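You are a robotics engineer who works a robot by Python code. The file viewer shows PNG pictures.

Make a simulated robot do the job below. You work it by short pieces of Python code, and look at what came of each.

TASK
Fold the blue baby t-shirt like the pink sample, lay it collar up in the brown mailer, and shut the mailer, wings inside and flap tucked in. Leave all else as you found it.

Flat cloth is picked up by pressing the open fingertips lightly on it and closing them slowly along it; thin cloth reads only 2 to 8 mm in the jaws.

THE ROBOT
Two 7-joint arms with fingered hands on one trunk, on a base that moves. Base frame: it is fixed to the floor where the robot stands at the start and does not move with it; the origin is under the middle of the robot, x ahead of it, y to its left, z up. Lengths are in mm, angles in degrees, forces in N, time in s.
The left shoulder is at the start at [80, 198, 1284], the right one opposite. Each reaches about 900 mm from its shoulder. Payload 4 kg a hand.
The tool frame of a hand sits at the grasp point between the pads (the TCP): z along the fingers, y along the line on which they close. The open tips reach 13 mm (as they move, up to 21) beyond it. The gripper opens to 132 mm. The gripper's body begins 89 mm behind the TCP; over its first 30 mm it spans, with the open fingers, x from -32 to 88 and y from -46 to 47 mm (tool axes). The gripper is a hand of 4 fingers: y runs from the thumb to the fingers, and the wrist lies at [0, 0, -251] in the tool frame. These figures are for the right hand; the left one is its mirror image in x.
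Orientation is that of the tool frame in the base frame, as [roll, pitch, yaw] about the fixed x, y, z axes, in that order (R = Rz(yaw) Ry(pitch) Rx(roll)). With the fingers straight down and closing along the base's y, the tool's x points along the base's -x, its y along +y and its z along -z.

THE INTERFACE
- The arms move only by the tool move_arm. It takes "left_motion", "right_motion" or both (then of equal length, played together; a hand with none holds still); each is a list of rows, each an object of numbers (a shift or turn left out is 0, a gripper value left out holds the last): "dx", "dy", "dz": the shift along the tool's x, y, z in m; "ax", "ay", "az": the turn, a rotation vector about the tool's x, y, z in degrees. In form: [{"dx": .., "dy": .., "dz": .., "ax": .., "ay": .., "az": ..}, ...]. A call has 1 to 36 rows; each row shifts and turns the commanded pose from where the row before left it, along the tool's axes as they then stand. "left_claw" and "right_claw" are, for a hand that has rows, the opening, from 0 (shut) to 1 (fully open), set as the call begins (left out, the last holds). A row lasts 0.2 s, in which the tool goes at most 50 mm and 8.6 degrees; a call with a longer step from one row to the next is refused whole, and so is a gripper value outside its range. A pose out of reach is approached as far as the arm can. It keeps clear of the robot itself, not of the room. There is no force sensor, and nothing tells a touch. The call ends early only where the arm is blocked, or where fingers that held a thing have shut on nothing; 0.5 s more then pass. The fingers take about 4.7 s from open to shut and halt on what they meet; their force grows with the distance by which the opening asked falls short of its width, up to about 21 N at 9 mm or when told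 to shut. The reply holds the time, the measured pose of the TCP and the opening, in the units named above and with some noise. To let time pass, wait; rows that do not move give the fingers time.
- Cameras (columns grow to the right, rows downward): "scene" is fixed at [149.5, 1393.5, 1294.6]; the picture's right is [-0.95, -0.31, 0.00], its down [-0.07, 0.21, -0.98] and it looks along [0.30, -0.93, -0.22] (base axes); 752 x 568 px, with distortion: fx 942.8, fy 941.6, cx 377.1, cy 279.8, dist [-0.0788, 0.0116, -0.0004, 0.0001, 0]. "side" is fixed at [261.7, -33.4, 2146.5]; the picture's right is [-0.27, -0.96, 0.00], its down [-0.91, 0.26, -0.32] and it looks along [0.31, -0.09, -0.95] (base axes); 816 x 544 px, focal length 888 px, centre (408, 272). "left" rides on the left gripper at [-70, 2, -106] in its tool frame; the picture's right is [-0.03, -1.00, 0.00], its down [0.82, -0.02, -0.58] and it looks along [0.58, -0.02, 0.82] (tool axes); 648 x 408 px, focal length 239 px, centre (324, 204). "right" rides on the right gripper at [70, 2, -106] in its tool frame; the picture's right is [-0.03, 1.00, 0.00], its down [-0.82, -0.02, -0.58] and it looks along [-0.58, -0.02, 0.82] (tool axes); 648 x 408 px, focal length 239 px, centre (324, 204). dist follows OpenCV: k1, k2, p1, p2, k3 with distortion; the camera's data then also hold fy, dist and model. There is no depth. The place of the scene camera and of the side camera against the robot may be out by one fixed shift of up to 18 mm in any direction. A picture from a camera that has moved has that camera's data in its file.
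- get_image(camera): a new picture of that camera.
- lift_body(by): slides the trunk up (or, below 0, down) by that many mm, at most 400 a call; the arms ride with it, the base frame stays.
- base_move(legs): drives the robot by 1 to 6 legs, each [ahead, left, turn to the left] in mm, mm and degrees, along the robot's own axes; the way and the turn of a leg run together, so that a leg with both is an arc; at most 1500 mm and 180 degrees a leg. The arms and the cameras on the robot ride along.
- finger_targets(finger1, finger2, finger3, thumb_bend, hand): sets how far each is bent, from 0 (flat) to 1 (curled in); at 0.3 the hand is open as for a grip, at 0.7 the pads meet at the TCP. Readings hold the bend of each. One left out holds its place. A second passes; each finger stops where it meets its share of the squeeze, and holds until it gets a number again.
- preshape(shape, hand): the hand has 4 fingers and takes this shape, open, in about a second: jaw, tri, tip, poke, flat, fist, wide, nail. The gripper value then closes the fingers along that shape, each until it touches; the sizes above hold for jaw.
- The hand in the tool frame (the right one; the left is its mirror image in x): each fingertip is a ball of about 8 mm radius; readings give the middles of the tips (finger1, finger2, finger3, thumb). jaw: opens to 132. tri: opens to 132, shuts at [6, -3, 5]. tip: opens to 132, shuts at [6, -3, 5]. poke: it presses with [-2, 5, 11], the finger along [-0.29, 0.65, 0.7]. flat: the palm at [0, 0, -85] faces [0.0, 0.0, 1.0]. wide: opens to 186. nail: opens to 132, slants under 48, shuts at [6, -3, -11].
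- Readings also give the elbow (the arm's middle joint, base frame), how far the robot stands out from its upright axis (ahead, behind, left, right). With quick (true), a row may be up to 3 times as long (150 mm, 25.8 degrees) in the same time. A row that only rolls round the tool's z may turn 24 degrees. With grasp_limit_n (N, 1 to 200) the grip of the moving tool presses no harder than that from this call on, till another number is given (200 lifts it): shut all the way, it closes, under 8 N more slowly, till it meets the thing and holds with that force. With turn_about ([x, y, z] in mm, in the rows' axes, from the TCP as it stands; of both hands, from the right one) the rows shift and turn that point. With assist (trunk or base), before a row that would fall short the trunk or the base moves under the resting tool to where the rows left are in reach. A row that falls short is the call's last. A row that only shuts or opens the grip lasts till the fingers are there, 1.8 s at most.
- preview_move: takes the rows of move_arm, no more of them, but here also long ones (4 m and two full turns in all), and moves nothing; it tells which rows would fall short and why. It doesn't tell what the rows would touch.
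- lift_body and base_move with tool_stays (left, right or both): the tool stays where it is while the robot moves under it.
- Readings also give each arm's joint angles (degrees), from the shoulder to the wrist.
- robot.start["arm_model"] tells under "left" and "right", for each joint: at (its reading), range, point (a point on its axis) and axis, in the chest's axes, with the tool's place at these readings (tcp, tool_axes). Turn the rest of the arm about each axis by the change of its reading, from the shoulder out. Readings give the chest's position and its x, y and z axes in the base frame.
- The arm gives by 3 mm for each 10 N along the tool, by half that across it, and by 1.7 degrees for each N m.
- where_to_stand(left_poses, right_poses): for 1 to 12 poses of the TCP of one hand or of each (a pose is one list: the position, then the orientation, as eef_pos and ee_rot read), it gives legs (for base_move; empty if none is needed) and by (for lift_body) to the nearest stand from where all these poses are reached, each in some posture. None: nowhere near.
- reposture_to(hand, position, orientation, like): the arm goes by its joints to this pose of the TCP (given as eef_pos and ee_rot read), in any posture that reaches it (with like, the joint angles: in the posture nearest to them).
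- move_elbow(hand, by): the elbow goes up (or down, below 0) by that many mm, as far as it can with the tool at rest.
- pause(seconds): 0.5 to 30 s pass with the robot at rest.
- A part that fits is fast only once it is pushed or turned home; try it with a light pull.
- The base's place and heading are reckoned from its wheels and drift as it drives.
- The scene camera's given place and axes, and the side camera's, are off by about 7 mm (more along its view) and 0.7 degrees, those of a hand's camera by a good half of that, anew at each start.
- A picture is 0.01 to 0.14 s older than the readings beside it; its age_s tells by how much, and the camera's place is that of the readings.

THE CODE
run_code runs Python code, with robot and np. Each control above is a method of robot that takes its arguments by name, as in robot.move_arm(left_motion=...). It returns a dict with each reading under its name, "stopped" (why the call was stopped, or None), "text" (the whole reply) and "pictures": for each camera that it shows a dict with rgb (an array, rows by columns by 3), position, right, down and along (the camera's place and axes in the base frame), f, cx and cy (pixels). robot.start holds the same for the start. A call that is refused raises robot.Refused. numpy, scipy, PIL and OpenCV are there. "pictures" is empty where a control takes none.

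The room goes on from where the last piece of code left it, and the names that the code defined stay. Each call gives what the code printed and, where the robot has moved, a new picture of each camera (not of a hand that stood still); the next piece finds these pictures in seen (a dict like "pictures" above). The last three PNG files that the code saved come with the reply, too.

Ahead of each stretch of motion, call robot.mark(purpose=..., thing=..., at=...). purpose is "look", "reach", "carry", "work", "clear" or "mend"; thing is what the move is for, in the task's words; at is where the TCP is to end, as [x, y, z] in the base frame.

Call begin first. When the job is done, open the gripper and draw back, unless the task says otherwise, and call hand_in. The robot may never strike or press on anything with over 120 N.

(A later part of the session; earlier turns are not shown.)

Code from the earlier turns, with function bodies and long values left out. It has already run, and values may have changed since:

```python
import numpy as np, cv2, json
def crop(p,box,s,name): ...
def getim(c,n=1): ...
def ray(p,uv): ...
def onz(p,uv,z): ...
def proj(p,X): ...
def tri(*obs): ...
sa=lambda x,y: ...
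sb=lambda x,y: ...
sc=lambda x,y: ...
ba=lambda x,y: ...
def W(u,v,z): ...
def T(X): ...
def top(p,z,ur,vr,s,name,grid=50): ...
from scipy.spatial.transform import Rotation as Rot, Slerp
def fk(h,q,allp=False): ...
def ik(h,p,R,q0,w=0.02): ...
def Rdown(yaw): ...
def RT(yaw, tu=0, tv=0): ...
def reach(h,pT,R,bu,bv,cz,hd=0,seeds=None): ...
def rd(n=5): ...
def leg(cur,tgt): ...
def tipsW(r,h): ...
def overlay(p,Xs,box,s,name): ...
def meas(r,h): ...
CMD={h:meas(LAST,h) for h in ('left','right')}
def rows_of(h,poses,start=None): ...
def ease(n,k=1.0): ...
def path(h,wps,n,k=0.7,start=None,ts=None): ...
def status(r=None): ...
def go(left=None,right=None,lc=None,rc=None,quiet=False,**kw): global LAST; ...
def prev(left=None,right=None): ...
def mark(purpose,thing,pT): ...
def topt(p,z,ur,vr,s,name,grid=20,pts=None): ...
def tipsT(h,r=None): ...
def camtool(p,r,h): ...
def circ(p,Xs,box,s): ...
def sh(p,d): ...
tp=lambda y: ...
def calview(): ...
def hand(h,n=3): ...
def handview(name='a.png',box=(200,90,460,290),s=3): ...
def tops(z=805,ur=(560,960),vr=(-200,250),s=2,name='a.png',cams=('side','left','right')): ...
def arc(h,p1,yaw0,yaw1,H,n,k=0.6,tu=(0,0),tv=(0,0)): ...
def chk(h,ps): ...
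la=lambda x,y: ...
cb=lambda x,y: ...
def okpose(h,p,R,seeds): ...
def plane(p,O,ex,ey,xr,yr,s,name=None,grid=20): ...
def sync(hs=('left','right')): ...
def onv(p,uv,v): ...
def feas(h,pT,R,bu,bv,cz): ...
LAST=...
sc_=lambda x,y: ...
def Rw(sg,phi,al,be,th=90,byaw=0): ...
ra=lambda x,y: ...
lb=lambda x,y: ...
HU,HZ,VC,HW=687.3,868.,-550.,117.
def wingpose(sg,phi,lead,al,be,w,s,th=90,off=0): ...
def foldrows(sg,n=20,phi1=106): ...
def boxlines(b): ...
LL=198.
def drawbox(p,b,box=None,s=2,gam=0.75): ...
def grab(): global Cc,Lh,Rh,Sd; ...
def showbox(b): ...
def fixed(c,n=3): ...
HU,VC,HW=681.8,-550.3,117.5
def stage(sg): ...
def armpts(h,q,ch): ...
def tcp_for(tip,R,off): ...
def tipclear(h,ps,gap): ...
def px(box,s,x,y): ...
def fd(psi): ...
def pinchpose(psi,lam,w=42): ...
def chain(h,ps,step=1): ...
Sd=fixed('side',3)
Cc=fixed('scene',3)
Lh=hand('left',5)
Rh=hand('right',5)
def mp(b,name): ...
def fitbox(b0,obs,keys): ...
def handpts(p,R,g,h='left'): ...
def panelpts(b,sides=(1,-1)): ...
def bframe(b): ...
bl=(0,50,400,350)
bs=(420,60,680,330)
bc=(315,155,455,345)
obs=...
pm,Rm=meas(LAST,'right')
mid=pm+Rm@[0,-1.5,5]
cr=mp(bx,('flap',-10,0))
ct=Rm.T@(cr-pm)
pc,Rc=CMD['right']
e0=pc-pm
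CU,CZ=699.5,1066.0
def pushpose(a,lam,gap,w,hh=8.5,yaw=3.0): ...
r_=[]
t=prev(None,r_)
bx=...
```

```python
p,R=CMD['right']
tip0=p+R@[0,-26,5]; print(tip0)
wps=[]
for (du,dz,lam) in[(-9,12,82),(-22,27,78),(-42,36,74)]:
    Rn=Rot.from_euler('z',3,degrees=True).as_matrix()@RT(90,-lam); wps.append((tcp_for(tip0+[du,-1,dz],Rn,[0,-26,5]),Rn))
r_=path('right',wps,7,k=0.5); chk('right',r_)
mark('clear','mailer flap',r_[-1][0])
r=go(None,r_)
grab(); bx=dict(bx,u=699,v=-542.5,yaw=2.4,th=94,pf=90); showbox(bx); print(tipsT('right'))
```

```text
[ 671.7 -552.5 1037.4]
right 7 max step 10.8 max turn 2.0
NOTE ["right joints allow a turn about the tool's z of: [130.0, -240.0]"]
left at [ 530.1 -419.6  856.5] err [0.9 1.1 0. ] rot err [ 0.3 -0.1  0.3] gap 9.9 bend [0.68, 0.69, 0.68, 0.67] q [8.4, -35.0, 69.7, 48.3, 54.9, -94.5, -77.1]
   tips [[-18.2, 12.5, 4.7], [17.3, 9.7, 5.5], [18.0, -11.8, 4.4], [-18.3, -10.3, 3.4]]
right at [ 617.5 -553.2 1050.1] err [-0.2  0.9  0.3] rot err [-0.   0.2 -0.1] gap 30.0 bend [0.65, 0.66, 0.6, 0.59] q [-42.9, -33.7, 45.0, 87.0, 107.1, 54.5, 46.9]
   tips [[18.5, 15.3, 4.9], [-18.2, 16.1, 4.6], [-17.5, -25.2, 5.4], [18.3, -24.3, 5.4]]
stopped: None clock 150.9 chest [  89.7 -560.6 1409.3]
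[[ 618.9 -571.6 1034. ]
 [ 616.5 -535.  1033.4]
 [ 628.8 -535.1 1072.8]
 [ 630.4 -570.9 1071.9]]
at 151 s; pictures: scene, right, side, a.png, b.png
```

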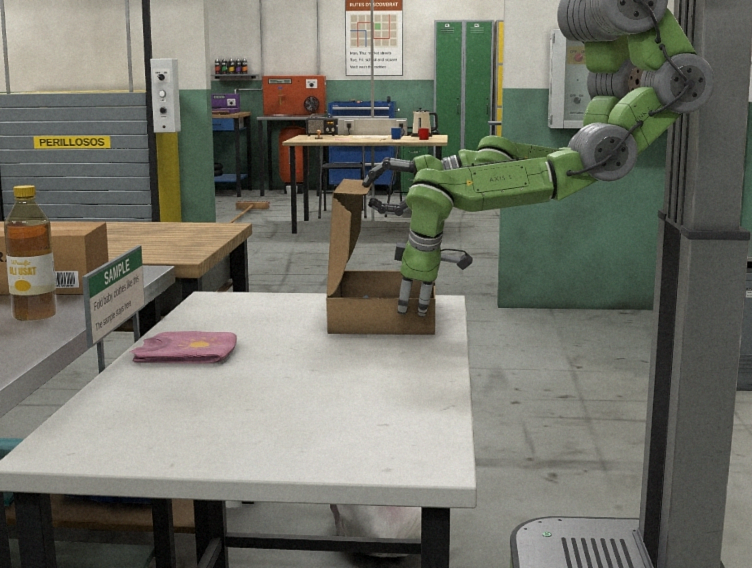

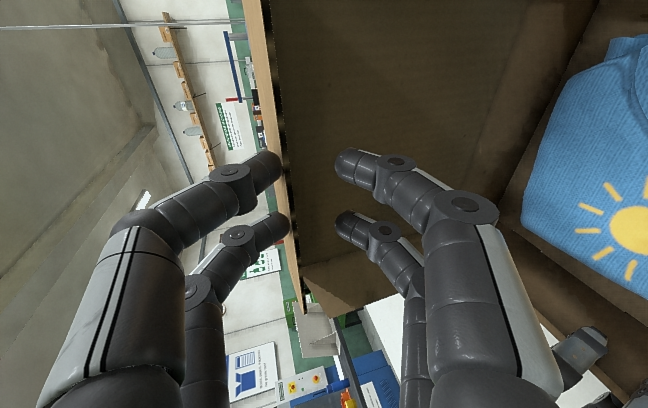

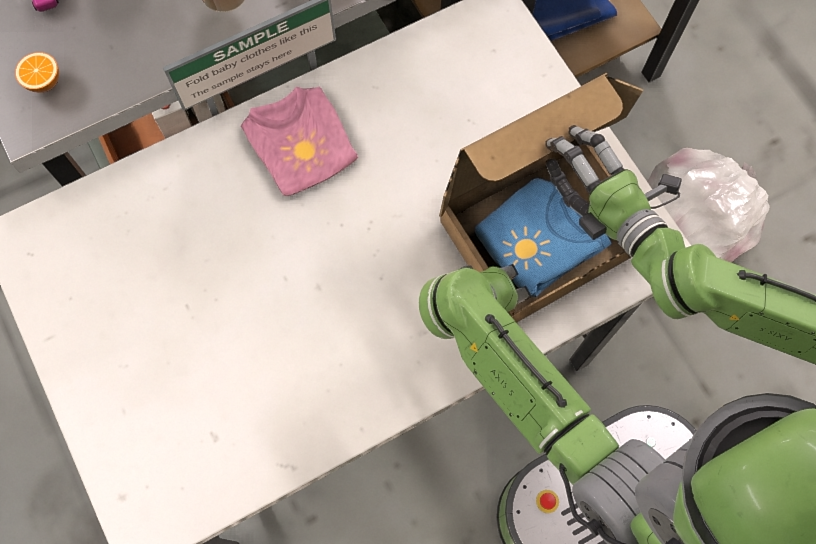

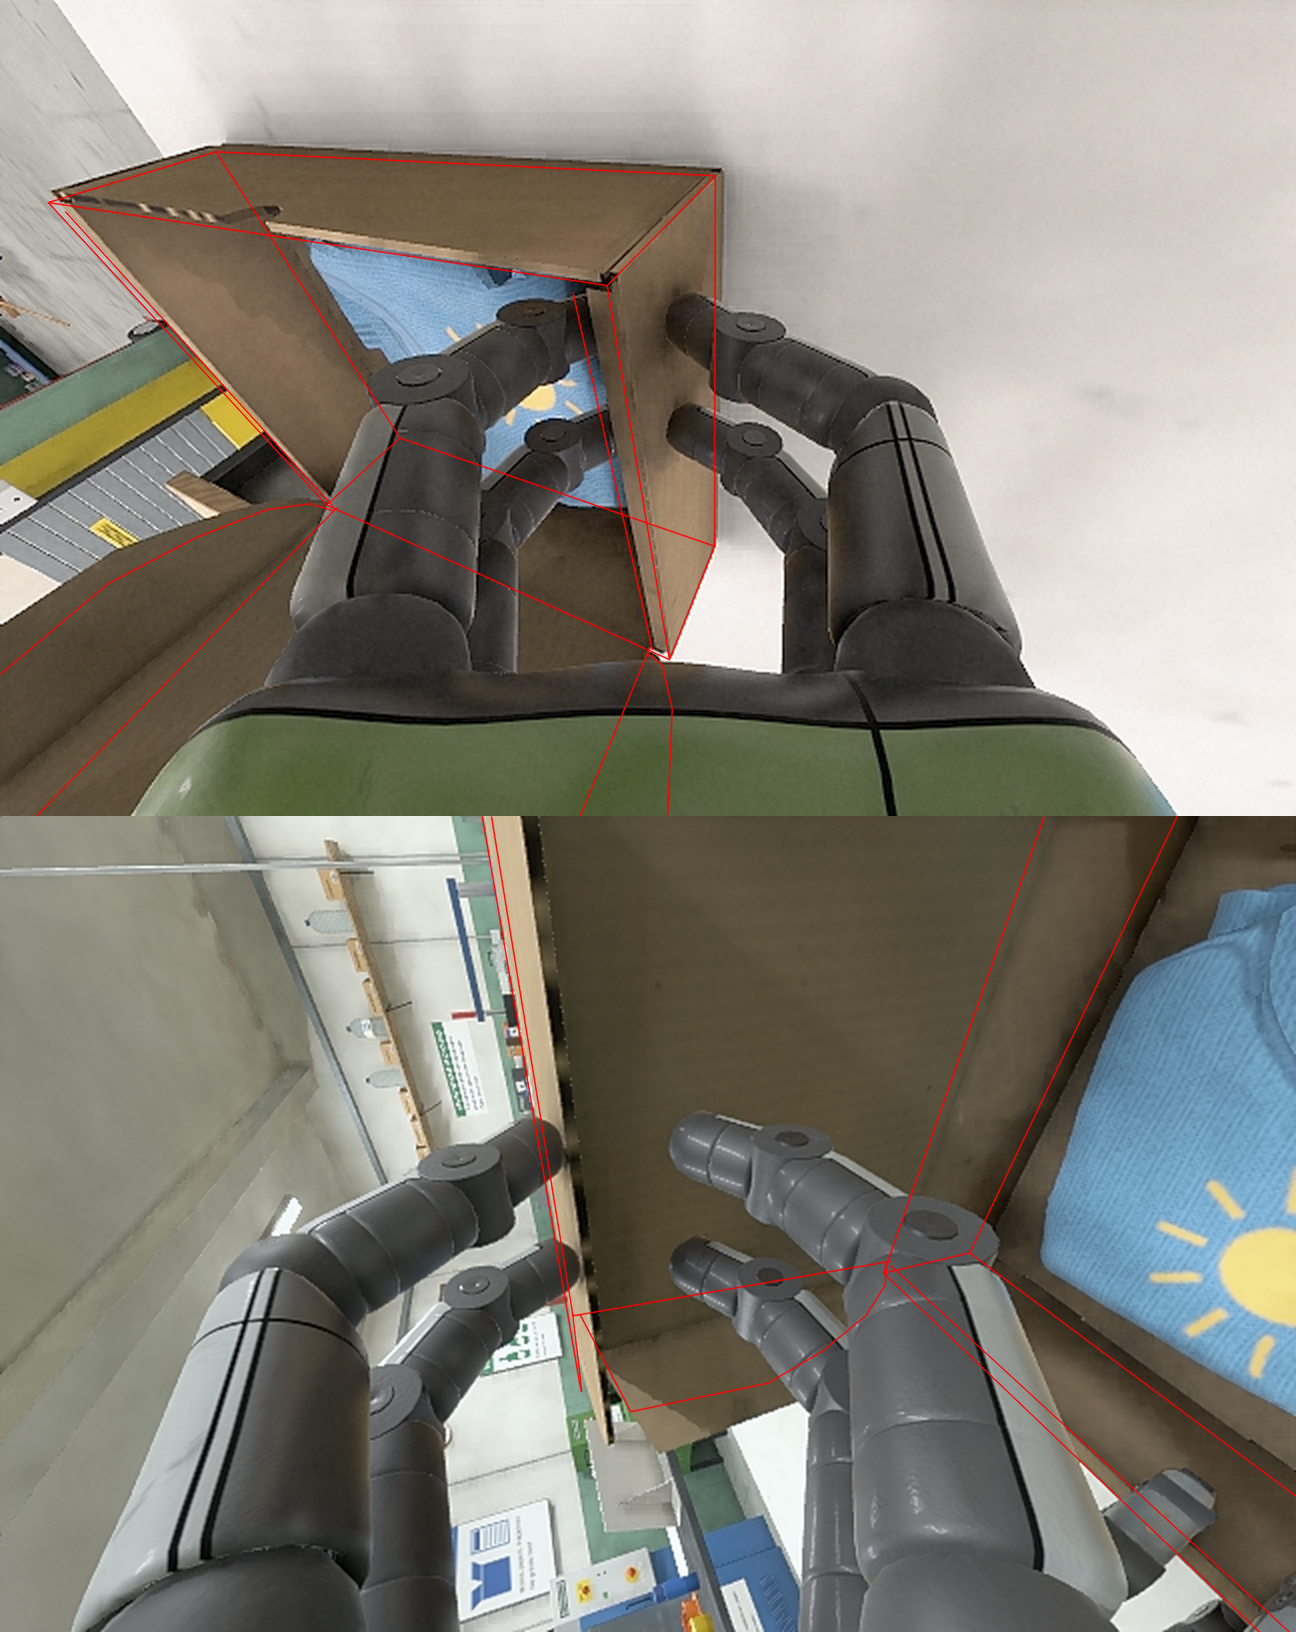

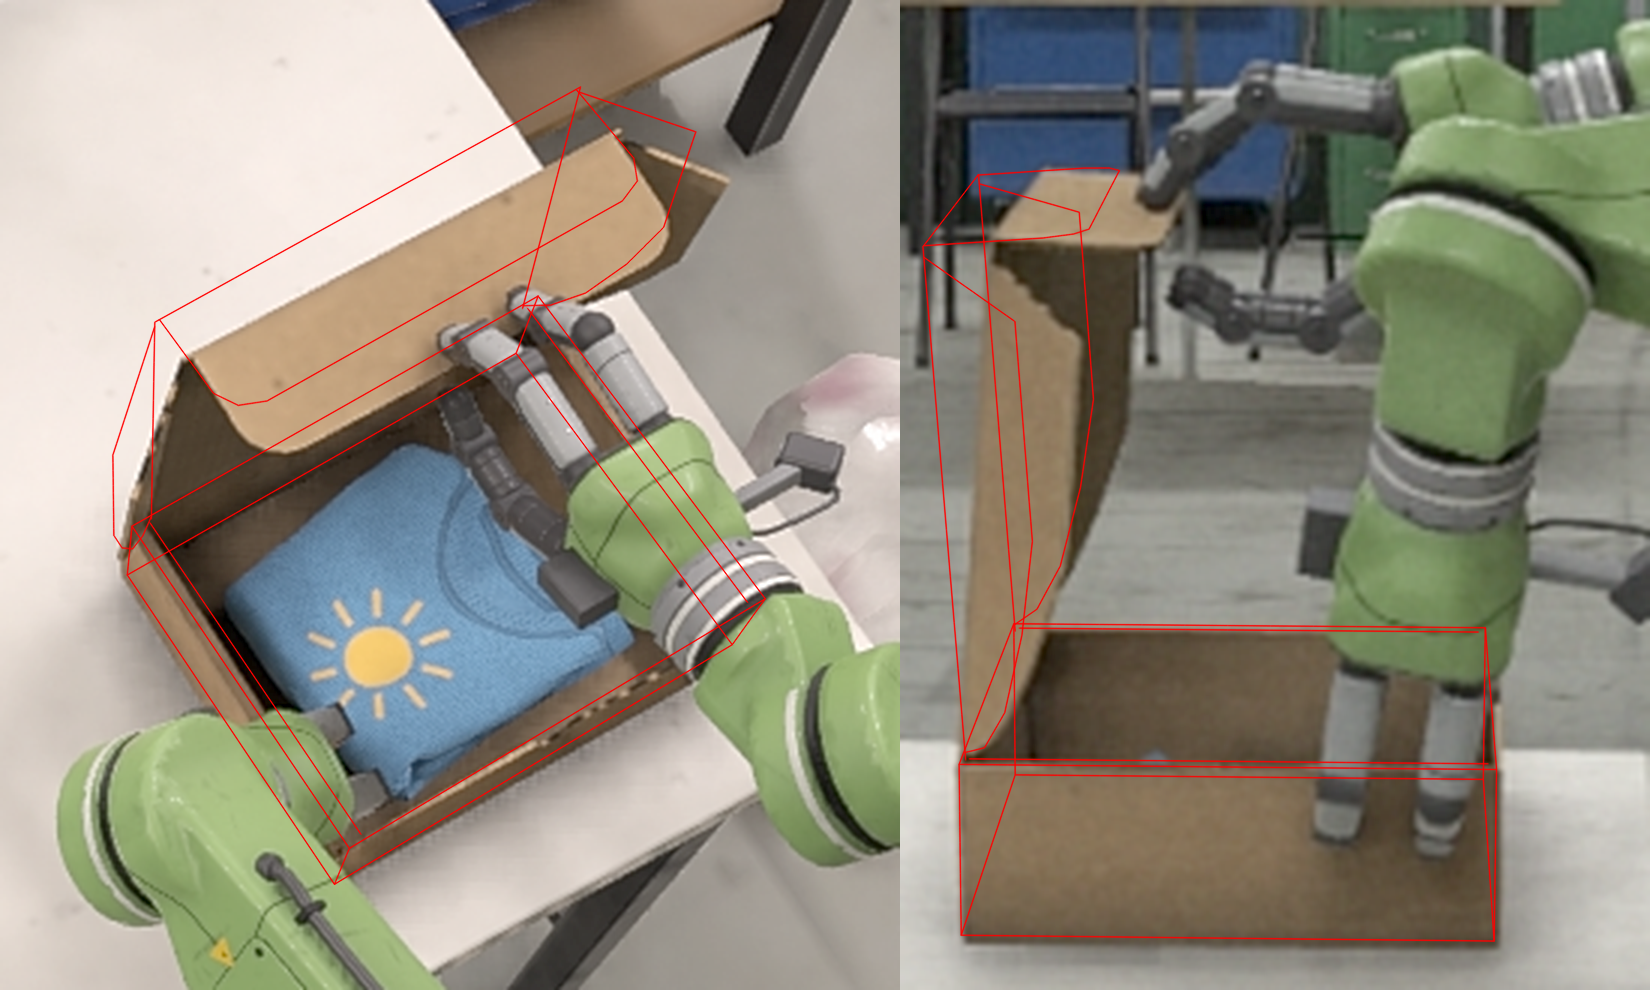

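```python
p,R=CMD['right']
tip0=p+R@[0,-25,5]; print(tip0)
wps=[]
for (du,dz,lam) in[(-6,13,67),(-4,32,58),(6,52,48)]:
    Rn=Rot.from_euler('z',2,degrees=True).as_matrix()@RT(90,-lam); wps.append((tcp_for(tip0+[du,-4*dz/52,dz],Rn,[0,-25,5]),Rn))
r_=path('right',wps,7,k=0.5); chk('right',r_)
for q,S in r_: print(q+S@[0,-25,5],q+S@[0,20,5])
mark('clear','mailer flap',r_[-1][0])
r=go(None,r_,rc=40/132)
grab(); bx=dict(bx,u=698,v=-542,yaw=2.0,th=86,pf=88); showbox(bx); print(tipsT('right'))
```

```text
[ 629.4 -553.5 1072.5]
right 7 max step 11.4 max turn 4.7
[ 626.1 -553.8 1077. ] [ 611.8 -554.4 1034.4]
[ 623.4 -554.4 1084. ] [ 606.4 -555.  1042.4]
[ 624.  -555.  1093.1] [ 603.8 -555.7 1052.9]
[ 625.2 -555.8 1103.1] [ 601.8 -556.6 1064.7]
[ 627.8 -556.5 1112.1] [ 601.5 -557.4 1075.5]
[ 631.9 -557.1 1119.5] [ 603.3 -558.1 1084.7]
[ 635.4 -557.5 1124.5] [ 605.3 -558.5 1091. ]
NOTE ["right joints allow a turn about the tool's z of: [180.0, -180.0]"]
left at [ 530.1 -419.7  856.5] err [0.9 1.  0. ] rot err [ 0.4 -0.   0.2] gap 9.9 bend [0.69, 0.69, 0.68, 0.67] q [8.4, -33.9, 67.5, 49.7, 55.1, -94.8, -77.1]
   tips [[-17.6, 10.9, 4.3], [17.3, 9.7, 5.5], [18.0, -11.8, 4.4], [-18.5, -11.5, 3.7]]
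right at [ 615.2 -557.4 1108.8] err [ 0.2  0.8 -0.4] rot err [-0.2 -0.   0.1] gap 40.9 bend [0.58, 0.58, 0.58, 0.57] q [-36.8, -33.3, 70.6, 81.7, 126.2, 93.2, 2.8]
   tips [[18.1, 28.3, 5.0], [-17.9, 28.5, 5.4], [-17.7, -28.5, 4.9], [18.5, -27.0, 5.1]]
stopped: None clock 152.6 chest [  90.2 -560.4 1412.9]
[[ 600.6 -576.1 1084.5]
 [ 599.5 -540.1 1083.9]
 [ 637.2 -538.8 1126.6]
 [ 637.7 -575.  1125.5]]
at 153 s; pictures: scene, right, side, a.png, b.png
```

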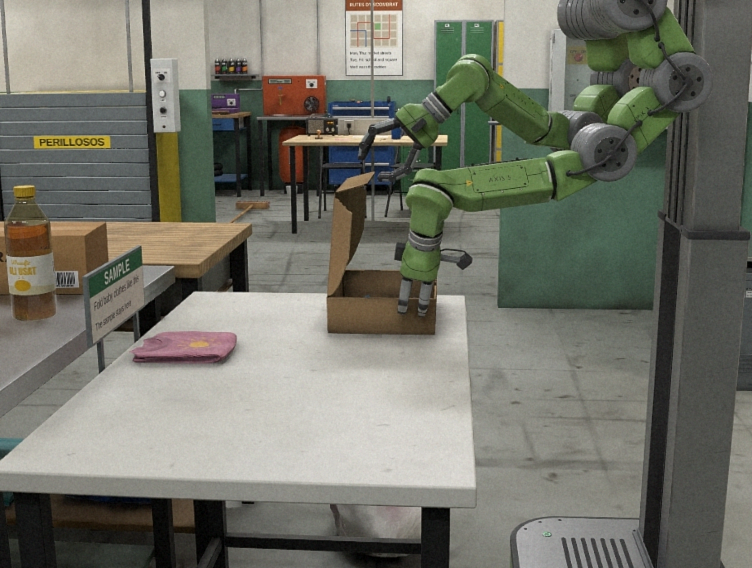

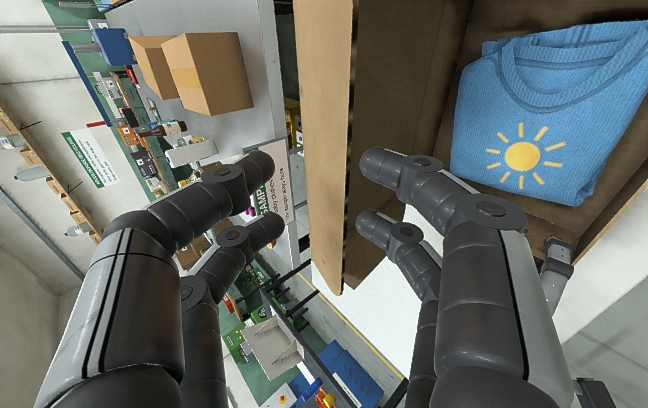

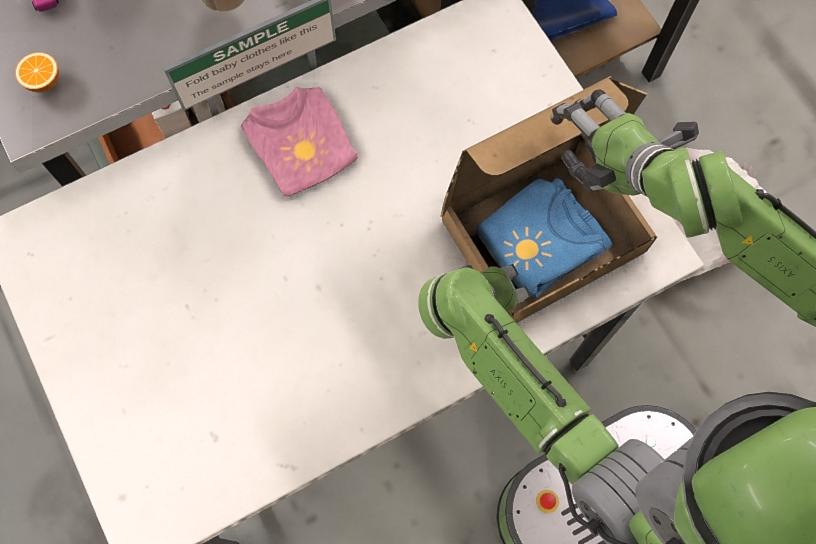

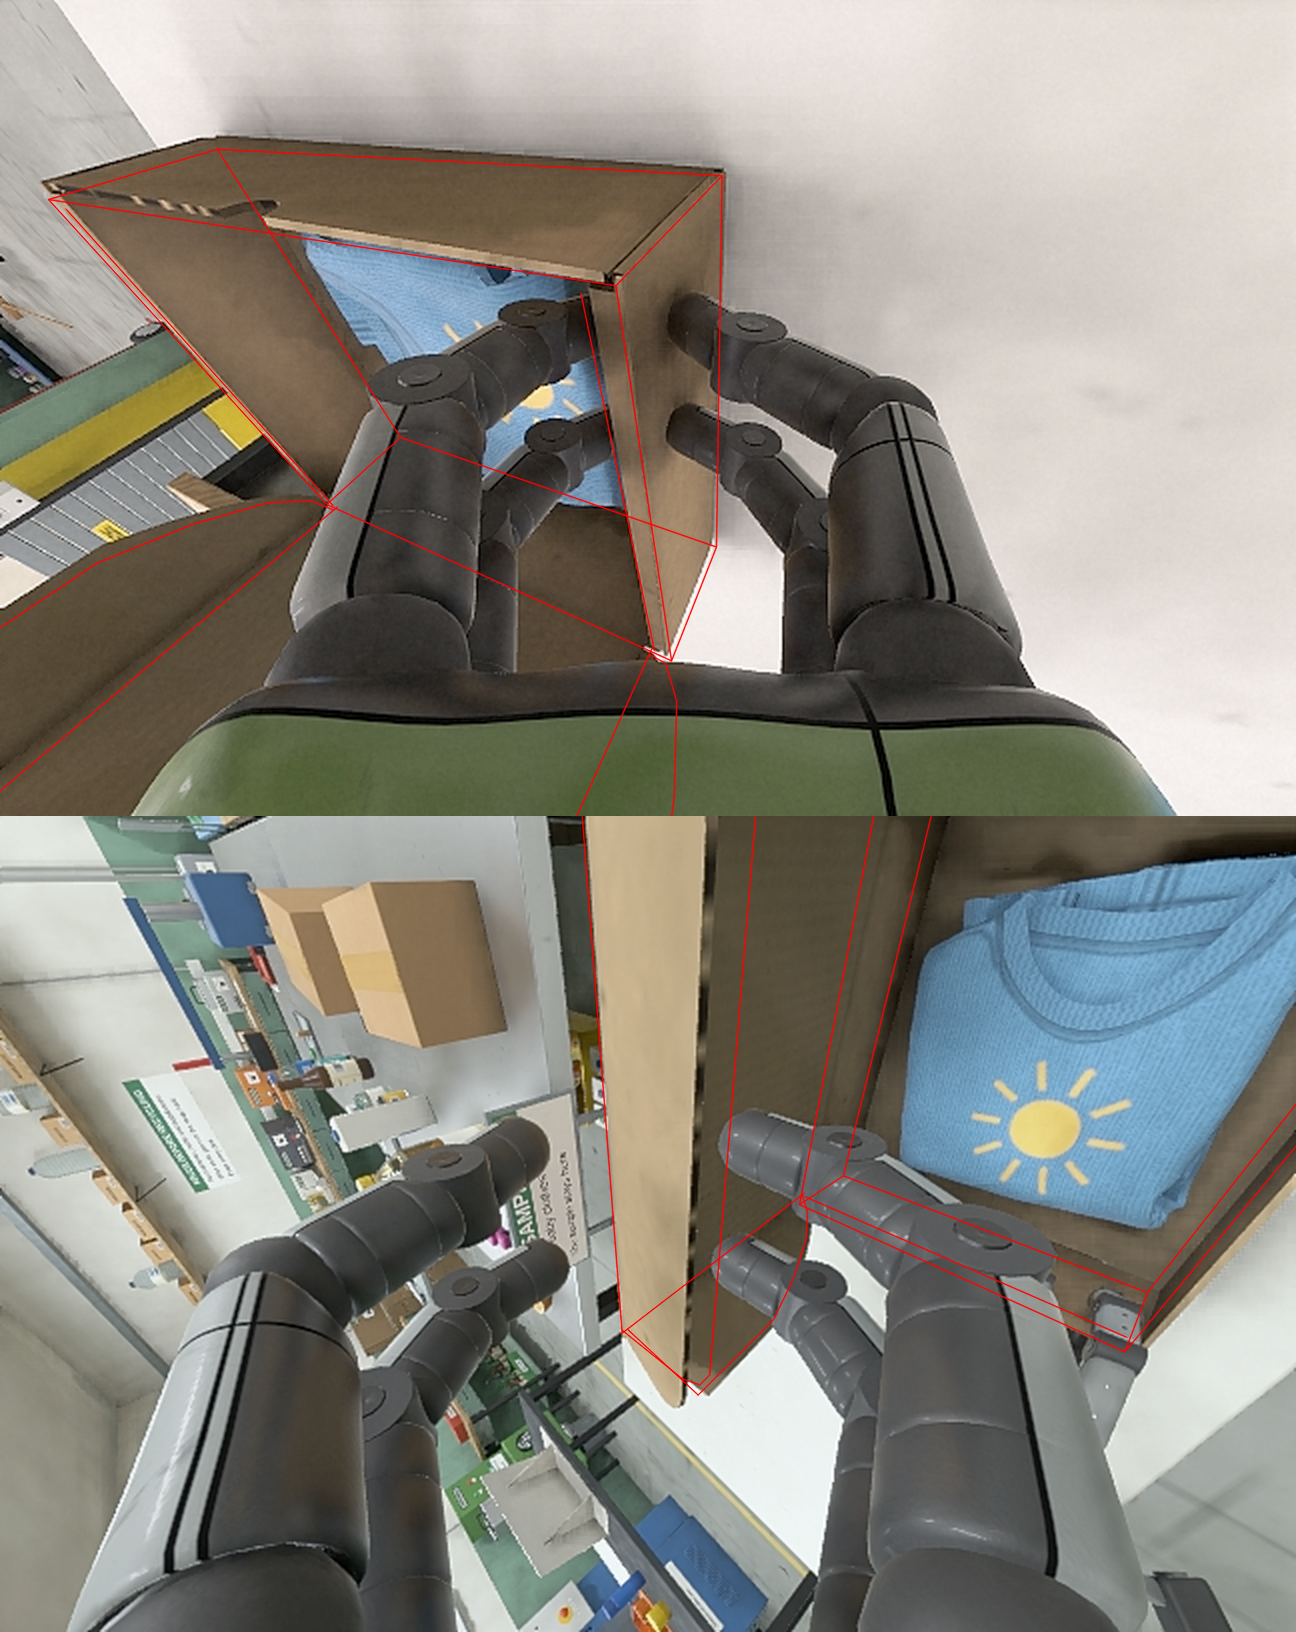

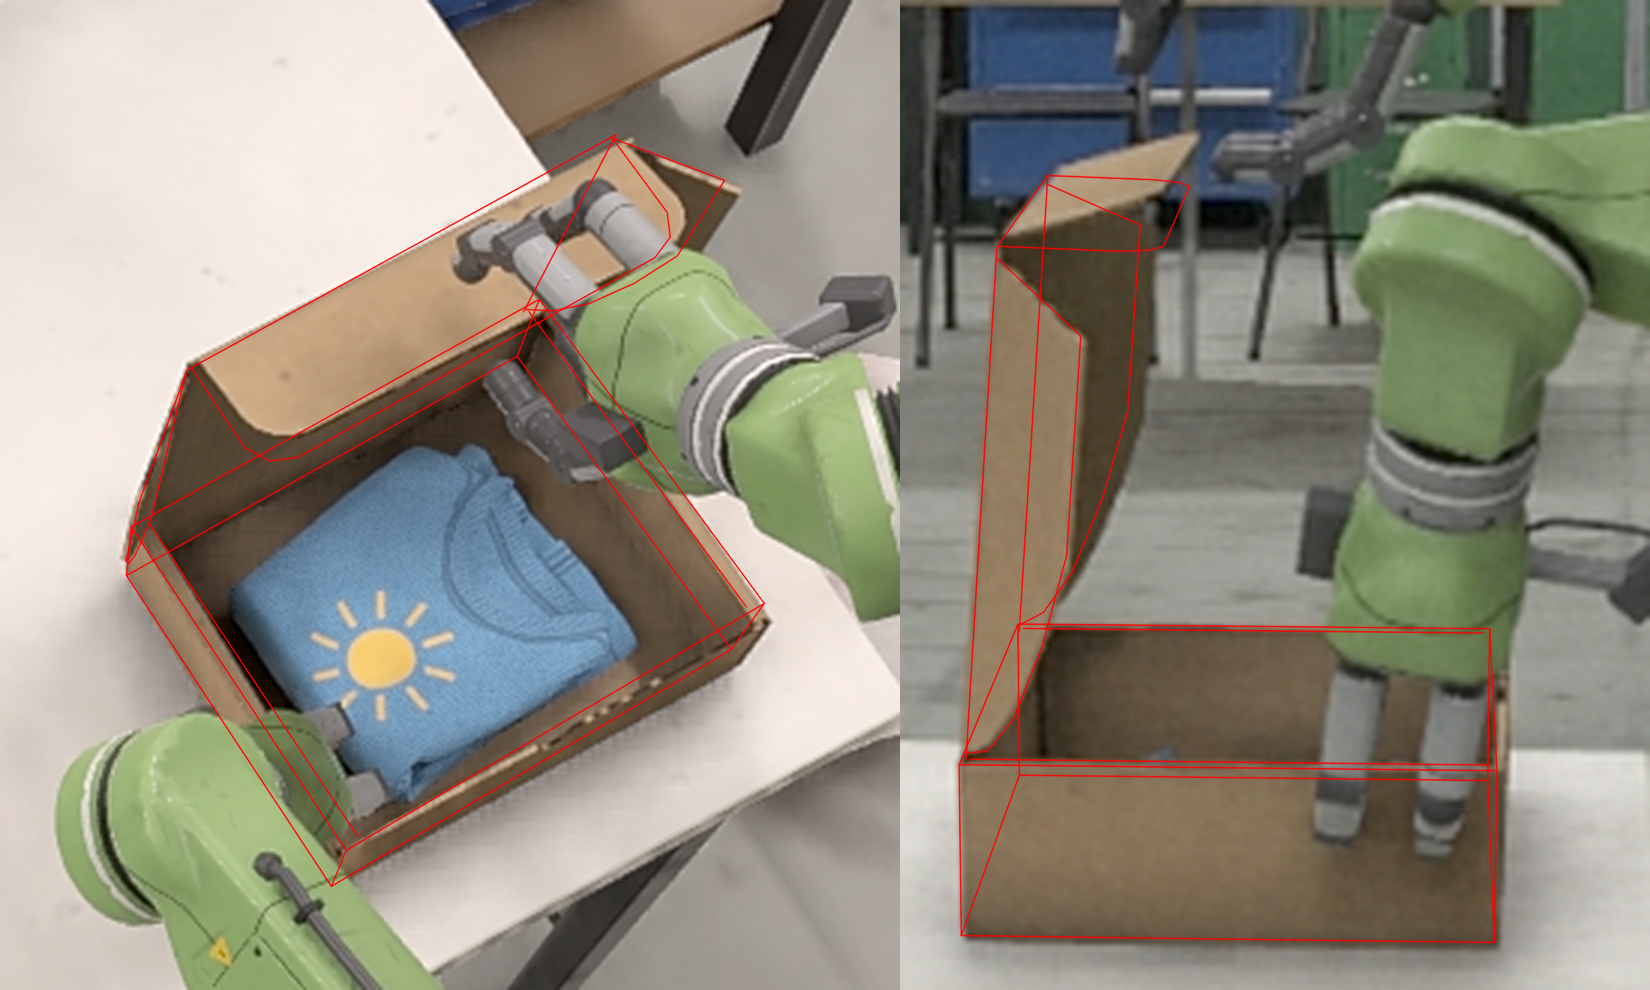

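```python
def tool_pt(h,p,uv,x):
    pm,Rm=meas(LAST,h); o,d=ray(p,uv); o=Rm.T@(T(o)-pm); d=Rm.T@T(d); return o+d*(x-o[0])/d[0]
for x in(-27,):
    print('left',[tool_pt('left',Lh,(a/2-.5,b/2-.5),x) for a,b in[(533,313),(420,376),(747,325)]],[tool_pt('left',Lh,(a/2-.5,b/2-.5),-x-18) for a,b in[(552,436),(757,439)]])
    print('right',[tool_pt('right',Rh,(a/2-.5,(b-816)/2-.5),-x) for a,b in[(845,1139),(985,1230),(433,1163)]])
crop(Sd,(420,60,680,330),4,'c.png'); crop(Cc,(315,155,455,345),6,'b.png'); crop(Lh,(0,50,400,350),3,'a.png')
```

```text
left [array([-27. ,  28.5,  -9.8]), array([-27. ,  42.9, -37.7]), array([-27. , -19.3, -13.5])] [array([ 9. , 27.7, -9. ]), array([  9. , -28. ,  -8.5])]
right [array([27. , 43.8, -9.6]), array([ 27. ,  53.9, -41.8]), array([ 27. , -38.9, -16.1])]
at 153 s; pictures: c.png, b.png, a.png
```

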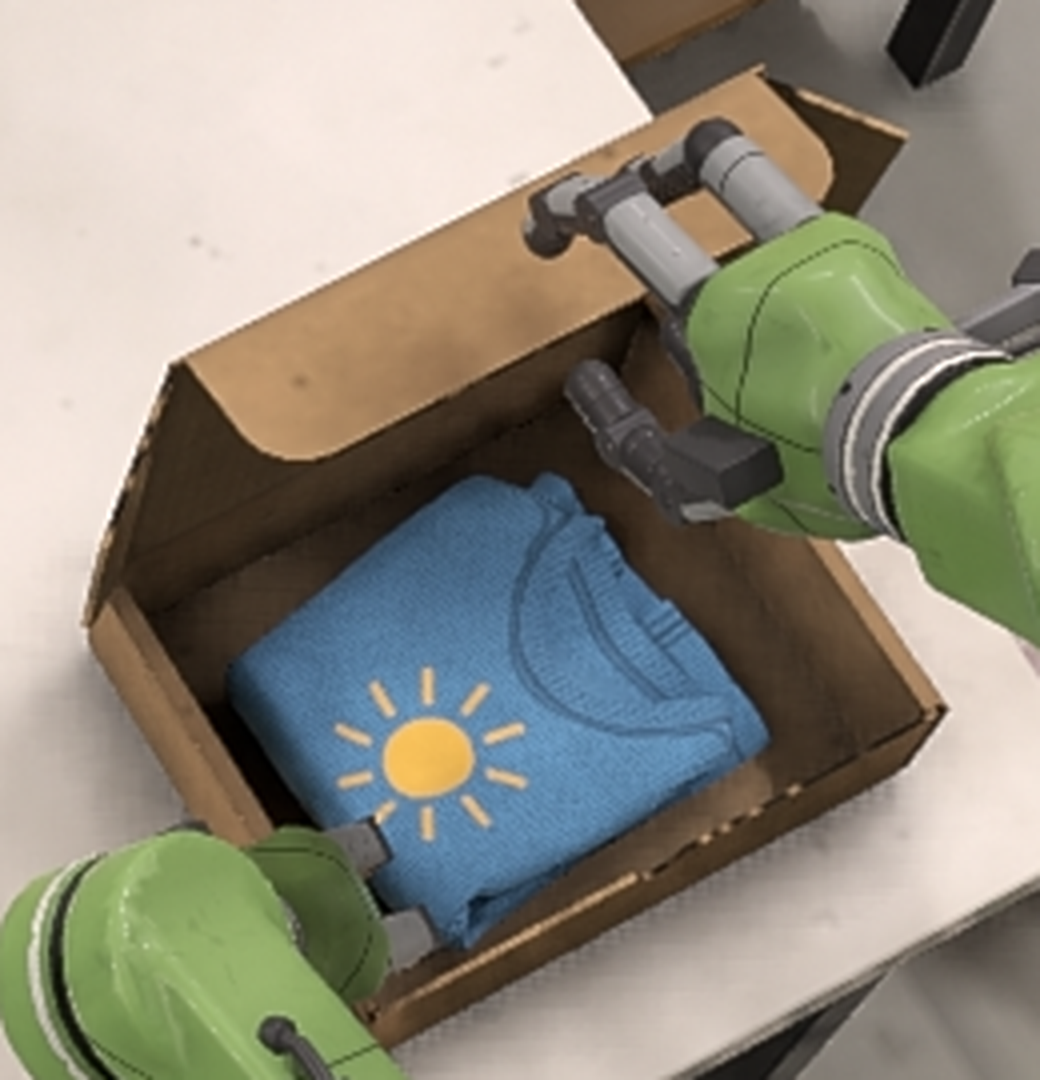

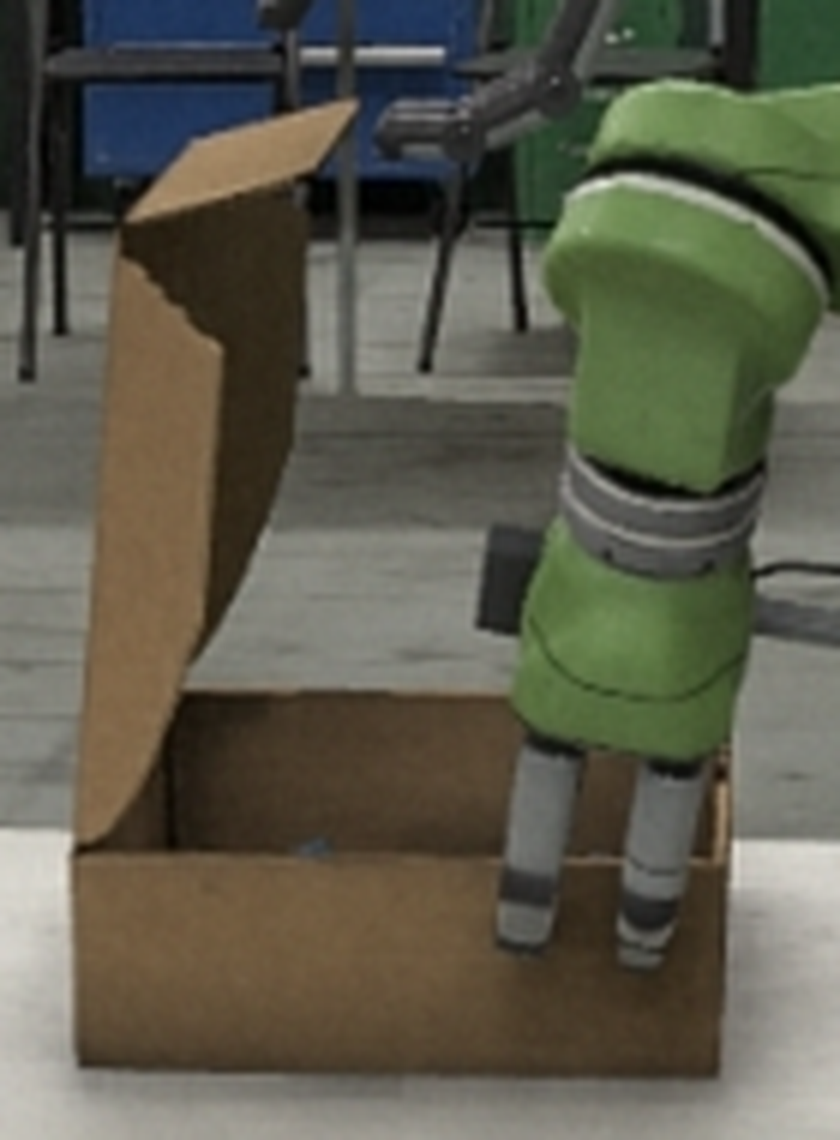

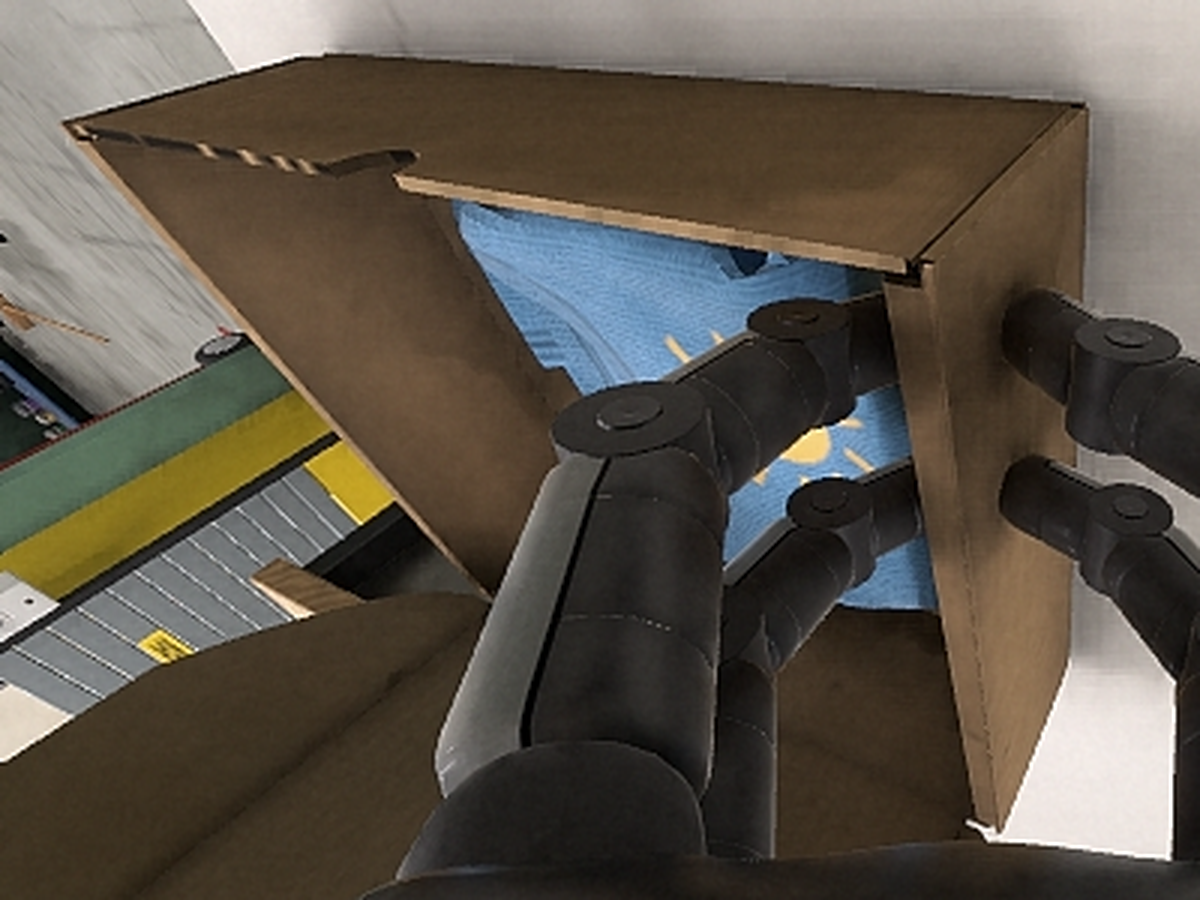

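```python
obs=[(Lh,('box',-202.5,128.5,869),px(bl,3,925,258)),(Lh,('box',-202.5,128.5,801.5),px(bl,3,1085,101)),
(Lh,('box',1.5,128.5,869),px(bl,3,997,830)),(Lh,('box',1.5,128.5,801.5),px(bl,3,1071,662)),
(Sd,('lid',-HW,LL),px(bs,4,762,66)),(Sd,('lid',HW,LL),px(bs,4,183,359)),(Sd,('wing',-1,58,174),px(bs,4,907,134)),(Sd,[('flap',97,61),('flap',-97,61)],px(bs,4,400,423)),(Sd,[('flap',97,61),('flap',-97,61)],px(bs,4,635,300)),
(Sd,('box',-202.5,-128.5,869),px(bs,4,946,708)),
(Cc,('lid',HW,LL),px(bc,6,121,222)),(Cc,('wing',1,58,174),px(bc,6,223,347)),(Cc,('wing',-1,58,174),px(bc,6,305,210)),(Cc,('box',1.5,128.5,869),px(bc,6,74,854)),(Cc,('box',-202.5,128.5,869),px(bc,6,724,864)),
(Cc,[('flap',97,61),('flap',-97,61)],px(bc,6,340,135)),
(Rh,[('flap',97,61),('flap',-97,61)],(355,20)),(Rh,[('flap',97,61),('flap',-97,61)],(345.5,235)),(Rh,[('flap',97,0),('flap',-97,0)],(297,60))]
bx=fitbox(dict(u=695,v=-542,yaw=0,th=86,pl=40,pr=40,pf=68),obs,['u','v','yaw','th','pl','pr','pf'])
showbox(bx)
def finger_pts(g,n=6):
    y=g/2+8; ch_=[(y,5,8.),(y+14.5,-11.5,9.),(0.63*y+36,-40,10.5),(36,-89,10.5)]; P=[]
    for x in(-18,18):
        for s_ in(-1,1):
            for a,b_ in zip(ch_[:-1],ch_[1:]):
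                for t in np.linspace(0,1,n): q=np.array(a)*(1-t)+np.array(b_)*t; P.append((x,s_*q[0],q[1],q[2]))
    return np.array(P)
def lidframe(b):
    Rz=Rot.from_euler('z',b['yaw'],degrees=True).as_matrix(); Ry=Rot.from_euler('y',b['th']-90,degrees=True).as_matrix()
    return np.array([b['u'],b['v'],HZ]),Rz@Ry      # lid coords: x = -depth, y = v, z = s
def wingdist(Pl,sg,phi):
    f=np.radians(phi); ew=np.array([-np.sin(f),sg*np.cos(f),0]); eo=np.array([np.cos(f),sg*np.sin(f),0]); D=Pl-[0,sg*HW,0]
    w=D@ew; o=D@eo; s_=D[:,2]; wc=np.clip(w,0,58); ds=np.maximum(0,s_-(194-0.345*wc))
    return np.sqrt((w-wc)**2+ds**2+o**2)*np.where((o<0)&(w<58)&(w>0)&(ds==0),-1,1)-1.4,w
def paddle_local(sg,phi,a_tip,s_tip,al,rho,lag,g,off=0):
    R=Rot.from_euler('y',lag,degrees=True).as_matrix()@Rw(sg,0,al,0)@Rot.from_euler('z',rho*sg,degrees=True).as_matrix()
    F=finger_pts(g); Pw=F[:,:3]@R.T; tips=Pw[[0,18,36,54]]; inner=np.argsort(tips[:,1]*sg)[:2]; k=inner[np.argmin(tips[inner,0])]
    for vo in np.arange(200,100,-0.25):
        p=np.array([-a_tip,sg*vo,s_tip])-tips[k]; d,w=wingdist(Pw+p,sg,phi); d=d-F[:,3]
        if d.min()<=-0.0: break
    j=d.argmin(); return p+[0,sg*off,0],R,(vo,j%18,round(w[j],1))
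for rho in(0,10,-10):
    print(rho,[paddle_local(1,ph,min(58*np.sin(np.radians(ph))-20,32),142,25,rho,0,26)[2] for ph in(40,50,60,70,80,90,98)])
```

```text
{'u': 692.3, 'v': -546.4, 'yaw': 0.7, 'th': 87.2, 'pl': 41.6, 'pr': 42.2, 'pf': 74.3} res [-0.3  0.8  0.3 -0.8 -0.5  1.1 -2.   0.6 -0.7 -0.3 -1.1  1.9 -0.6 -0.4  0.  -0.3  1.7 -0.9 -0.7  2.4 -0.1 -1.1  0.8 -0.2  1.6  0.5  0.6  0.6  0.9  0.5 -2.2
  1.1]
0 [(np.float64(163.75), np.int64(5), np.float64(61.2)), (np.float64(156.5), np.int64(5), np.float64(59.4)), (np.float64(148.25), np.int64(5), np.float64(57.6)), (np.float64(139.0), np.int64(0), np.float64(37.4)), (np.float64(132.5), np.int64(0), np.float64(34.1)), (np.float64(126.75), np.int64(0), np.float64(32.0)), (np.float64(122.25), np.int64(0), np.float64(31.0))]
10 [(np.float64(161.25), np.int64(5), np.float64(60.9)), (np.float64(154.0), np.int64(5), np.float64(59.1)), (np.float64(145.75), np.int64(5), np.float64(57.3)), (np.float64(139.0), np.int64(0), np.float64(37.4)), (np.float64(132.5), np.int64(0), np.float64(34.1)), (np.float64(126.75), np.int64(0), np.float64(32.0)), (np.float64(124.75), np.int64(0), np.float64(-9.4))]
-10 [(np.float64(165.75), np.int64(5), np.float64(60.8)), (np.float64(158.75), np.int64(5), np.float64(59.2)), (np.float64(150.5), np.int64(5), np.float64(57.4)), (np.float64(140.5), np.int64(5), np.float64(53.0)), (np.float64(132.5), np.int64(0), np.float64(34.1)), (np.float64(126.75), np.int64(0), np.float64(32.0)), (np.float64(122.25), np.int64(0), np.float64(31.0))]
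at 153 s; pictures: a.png, b.png
```

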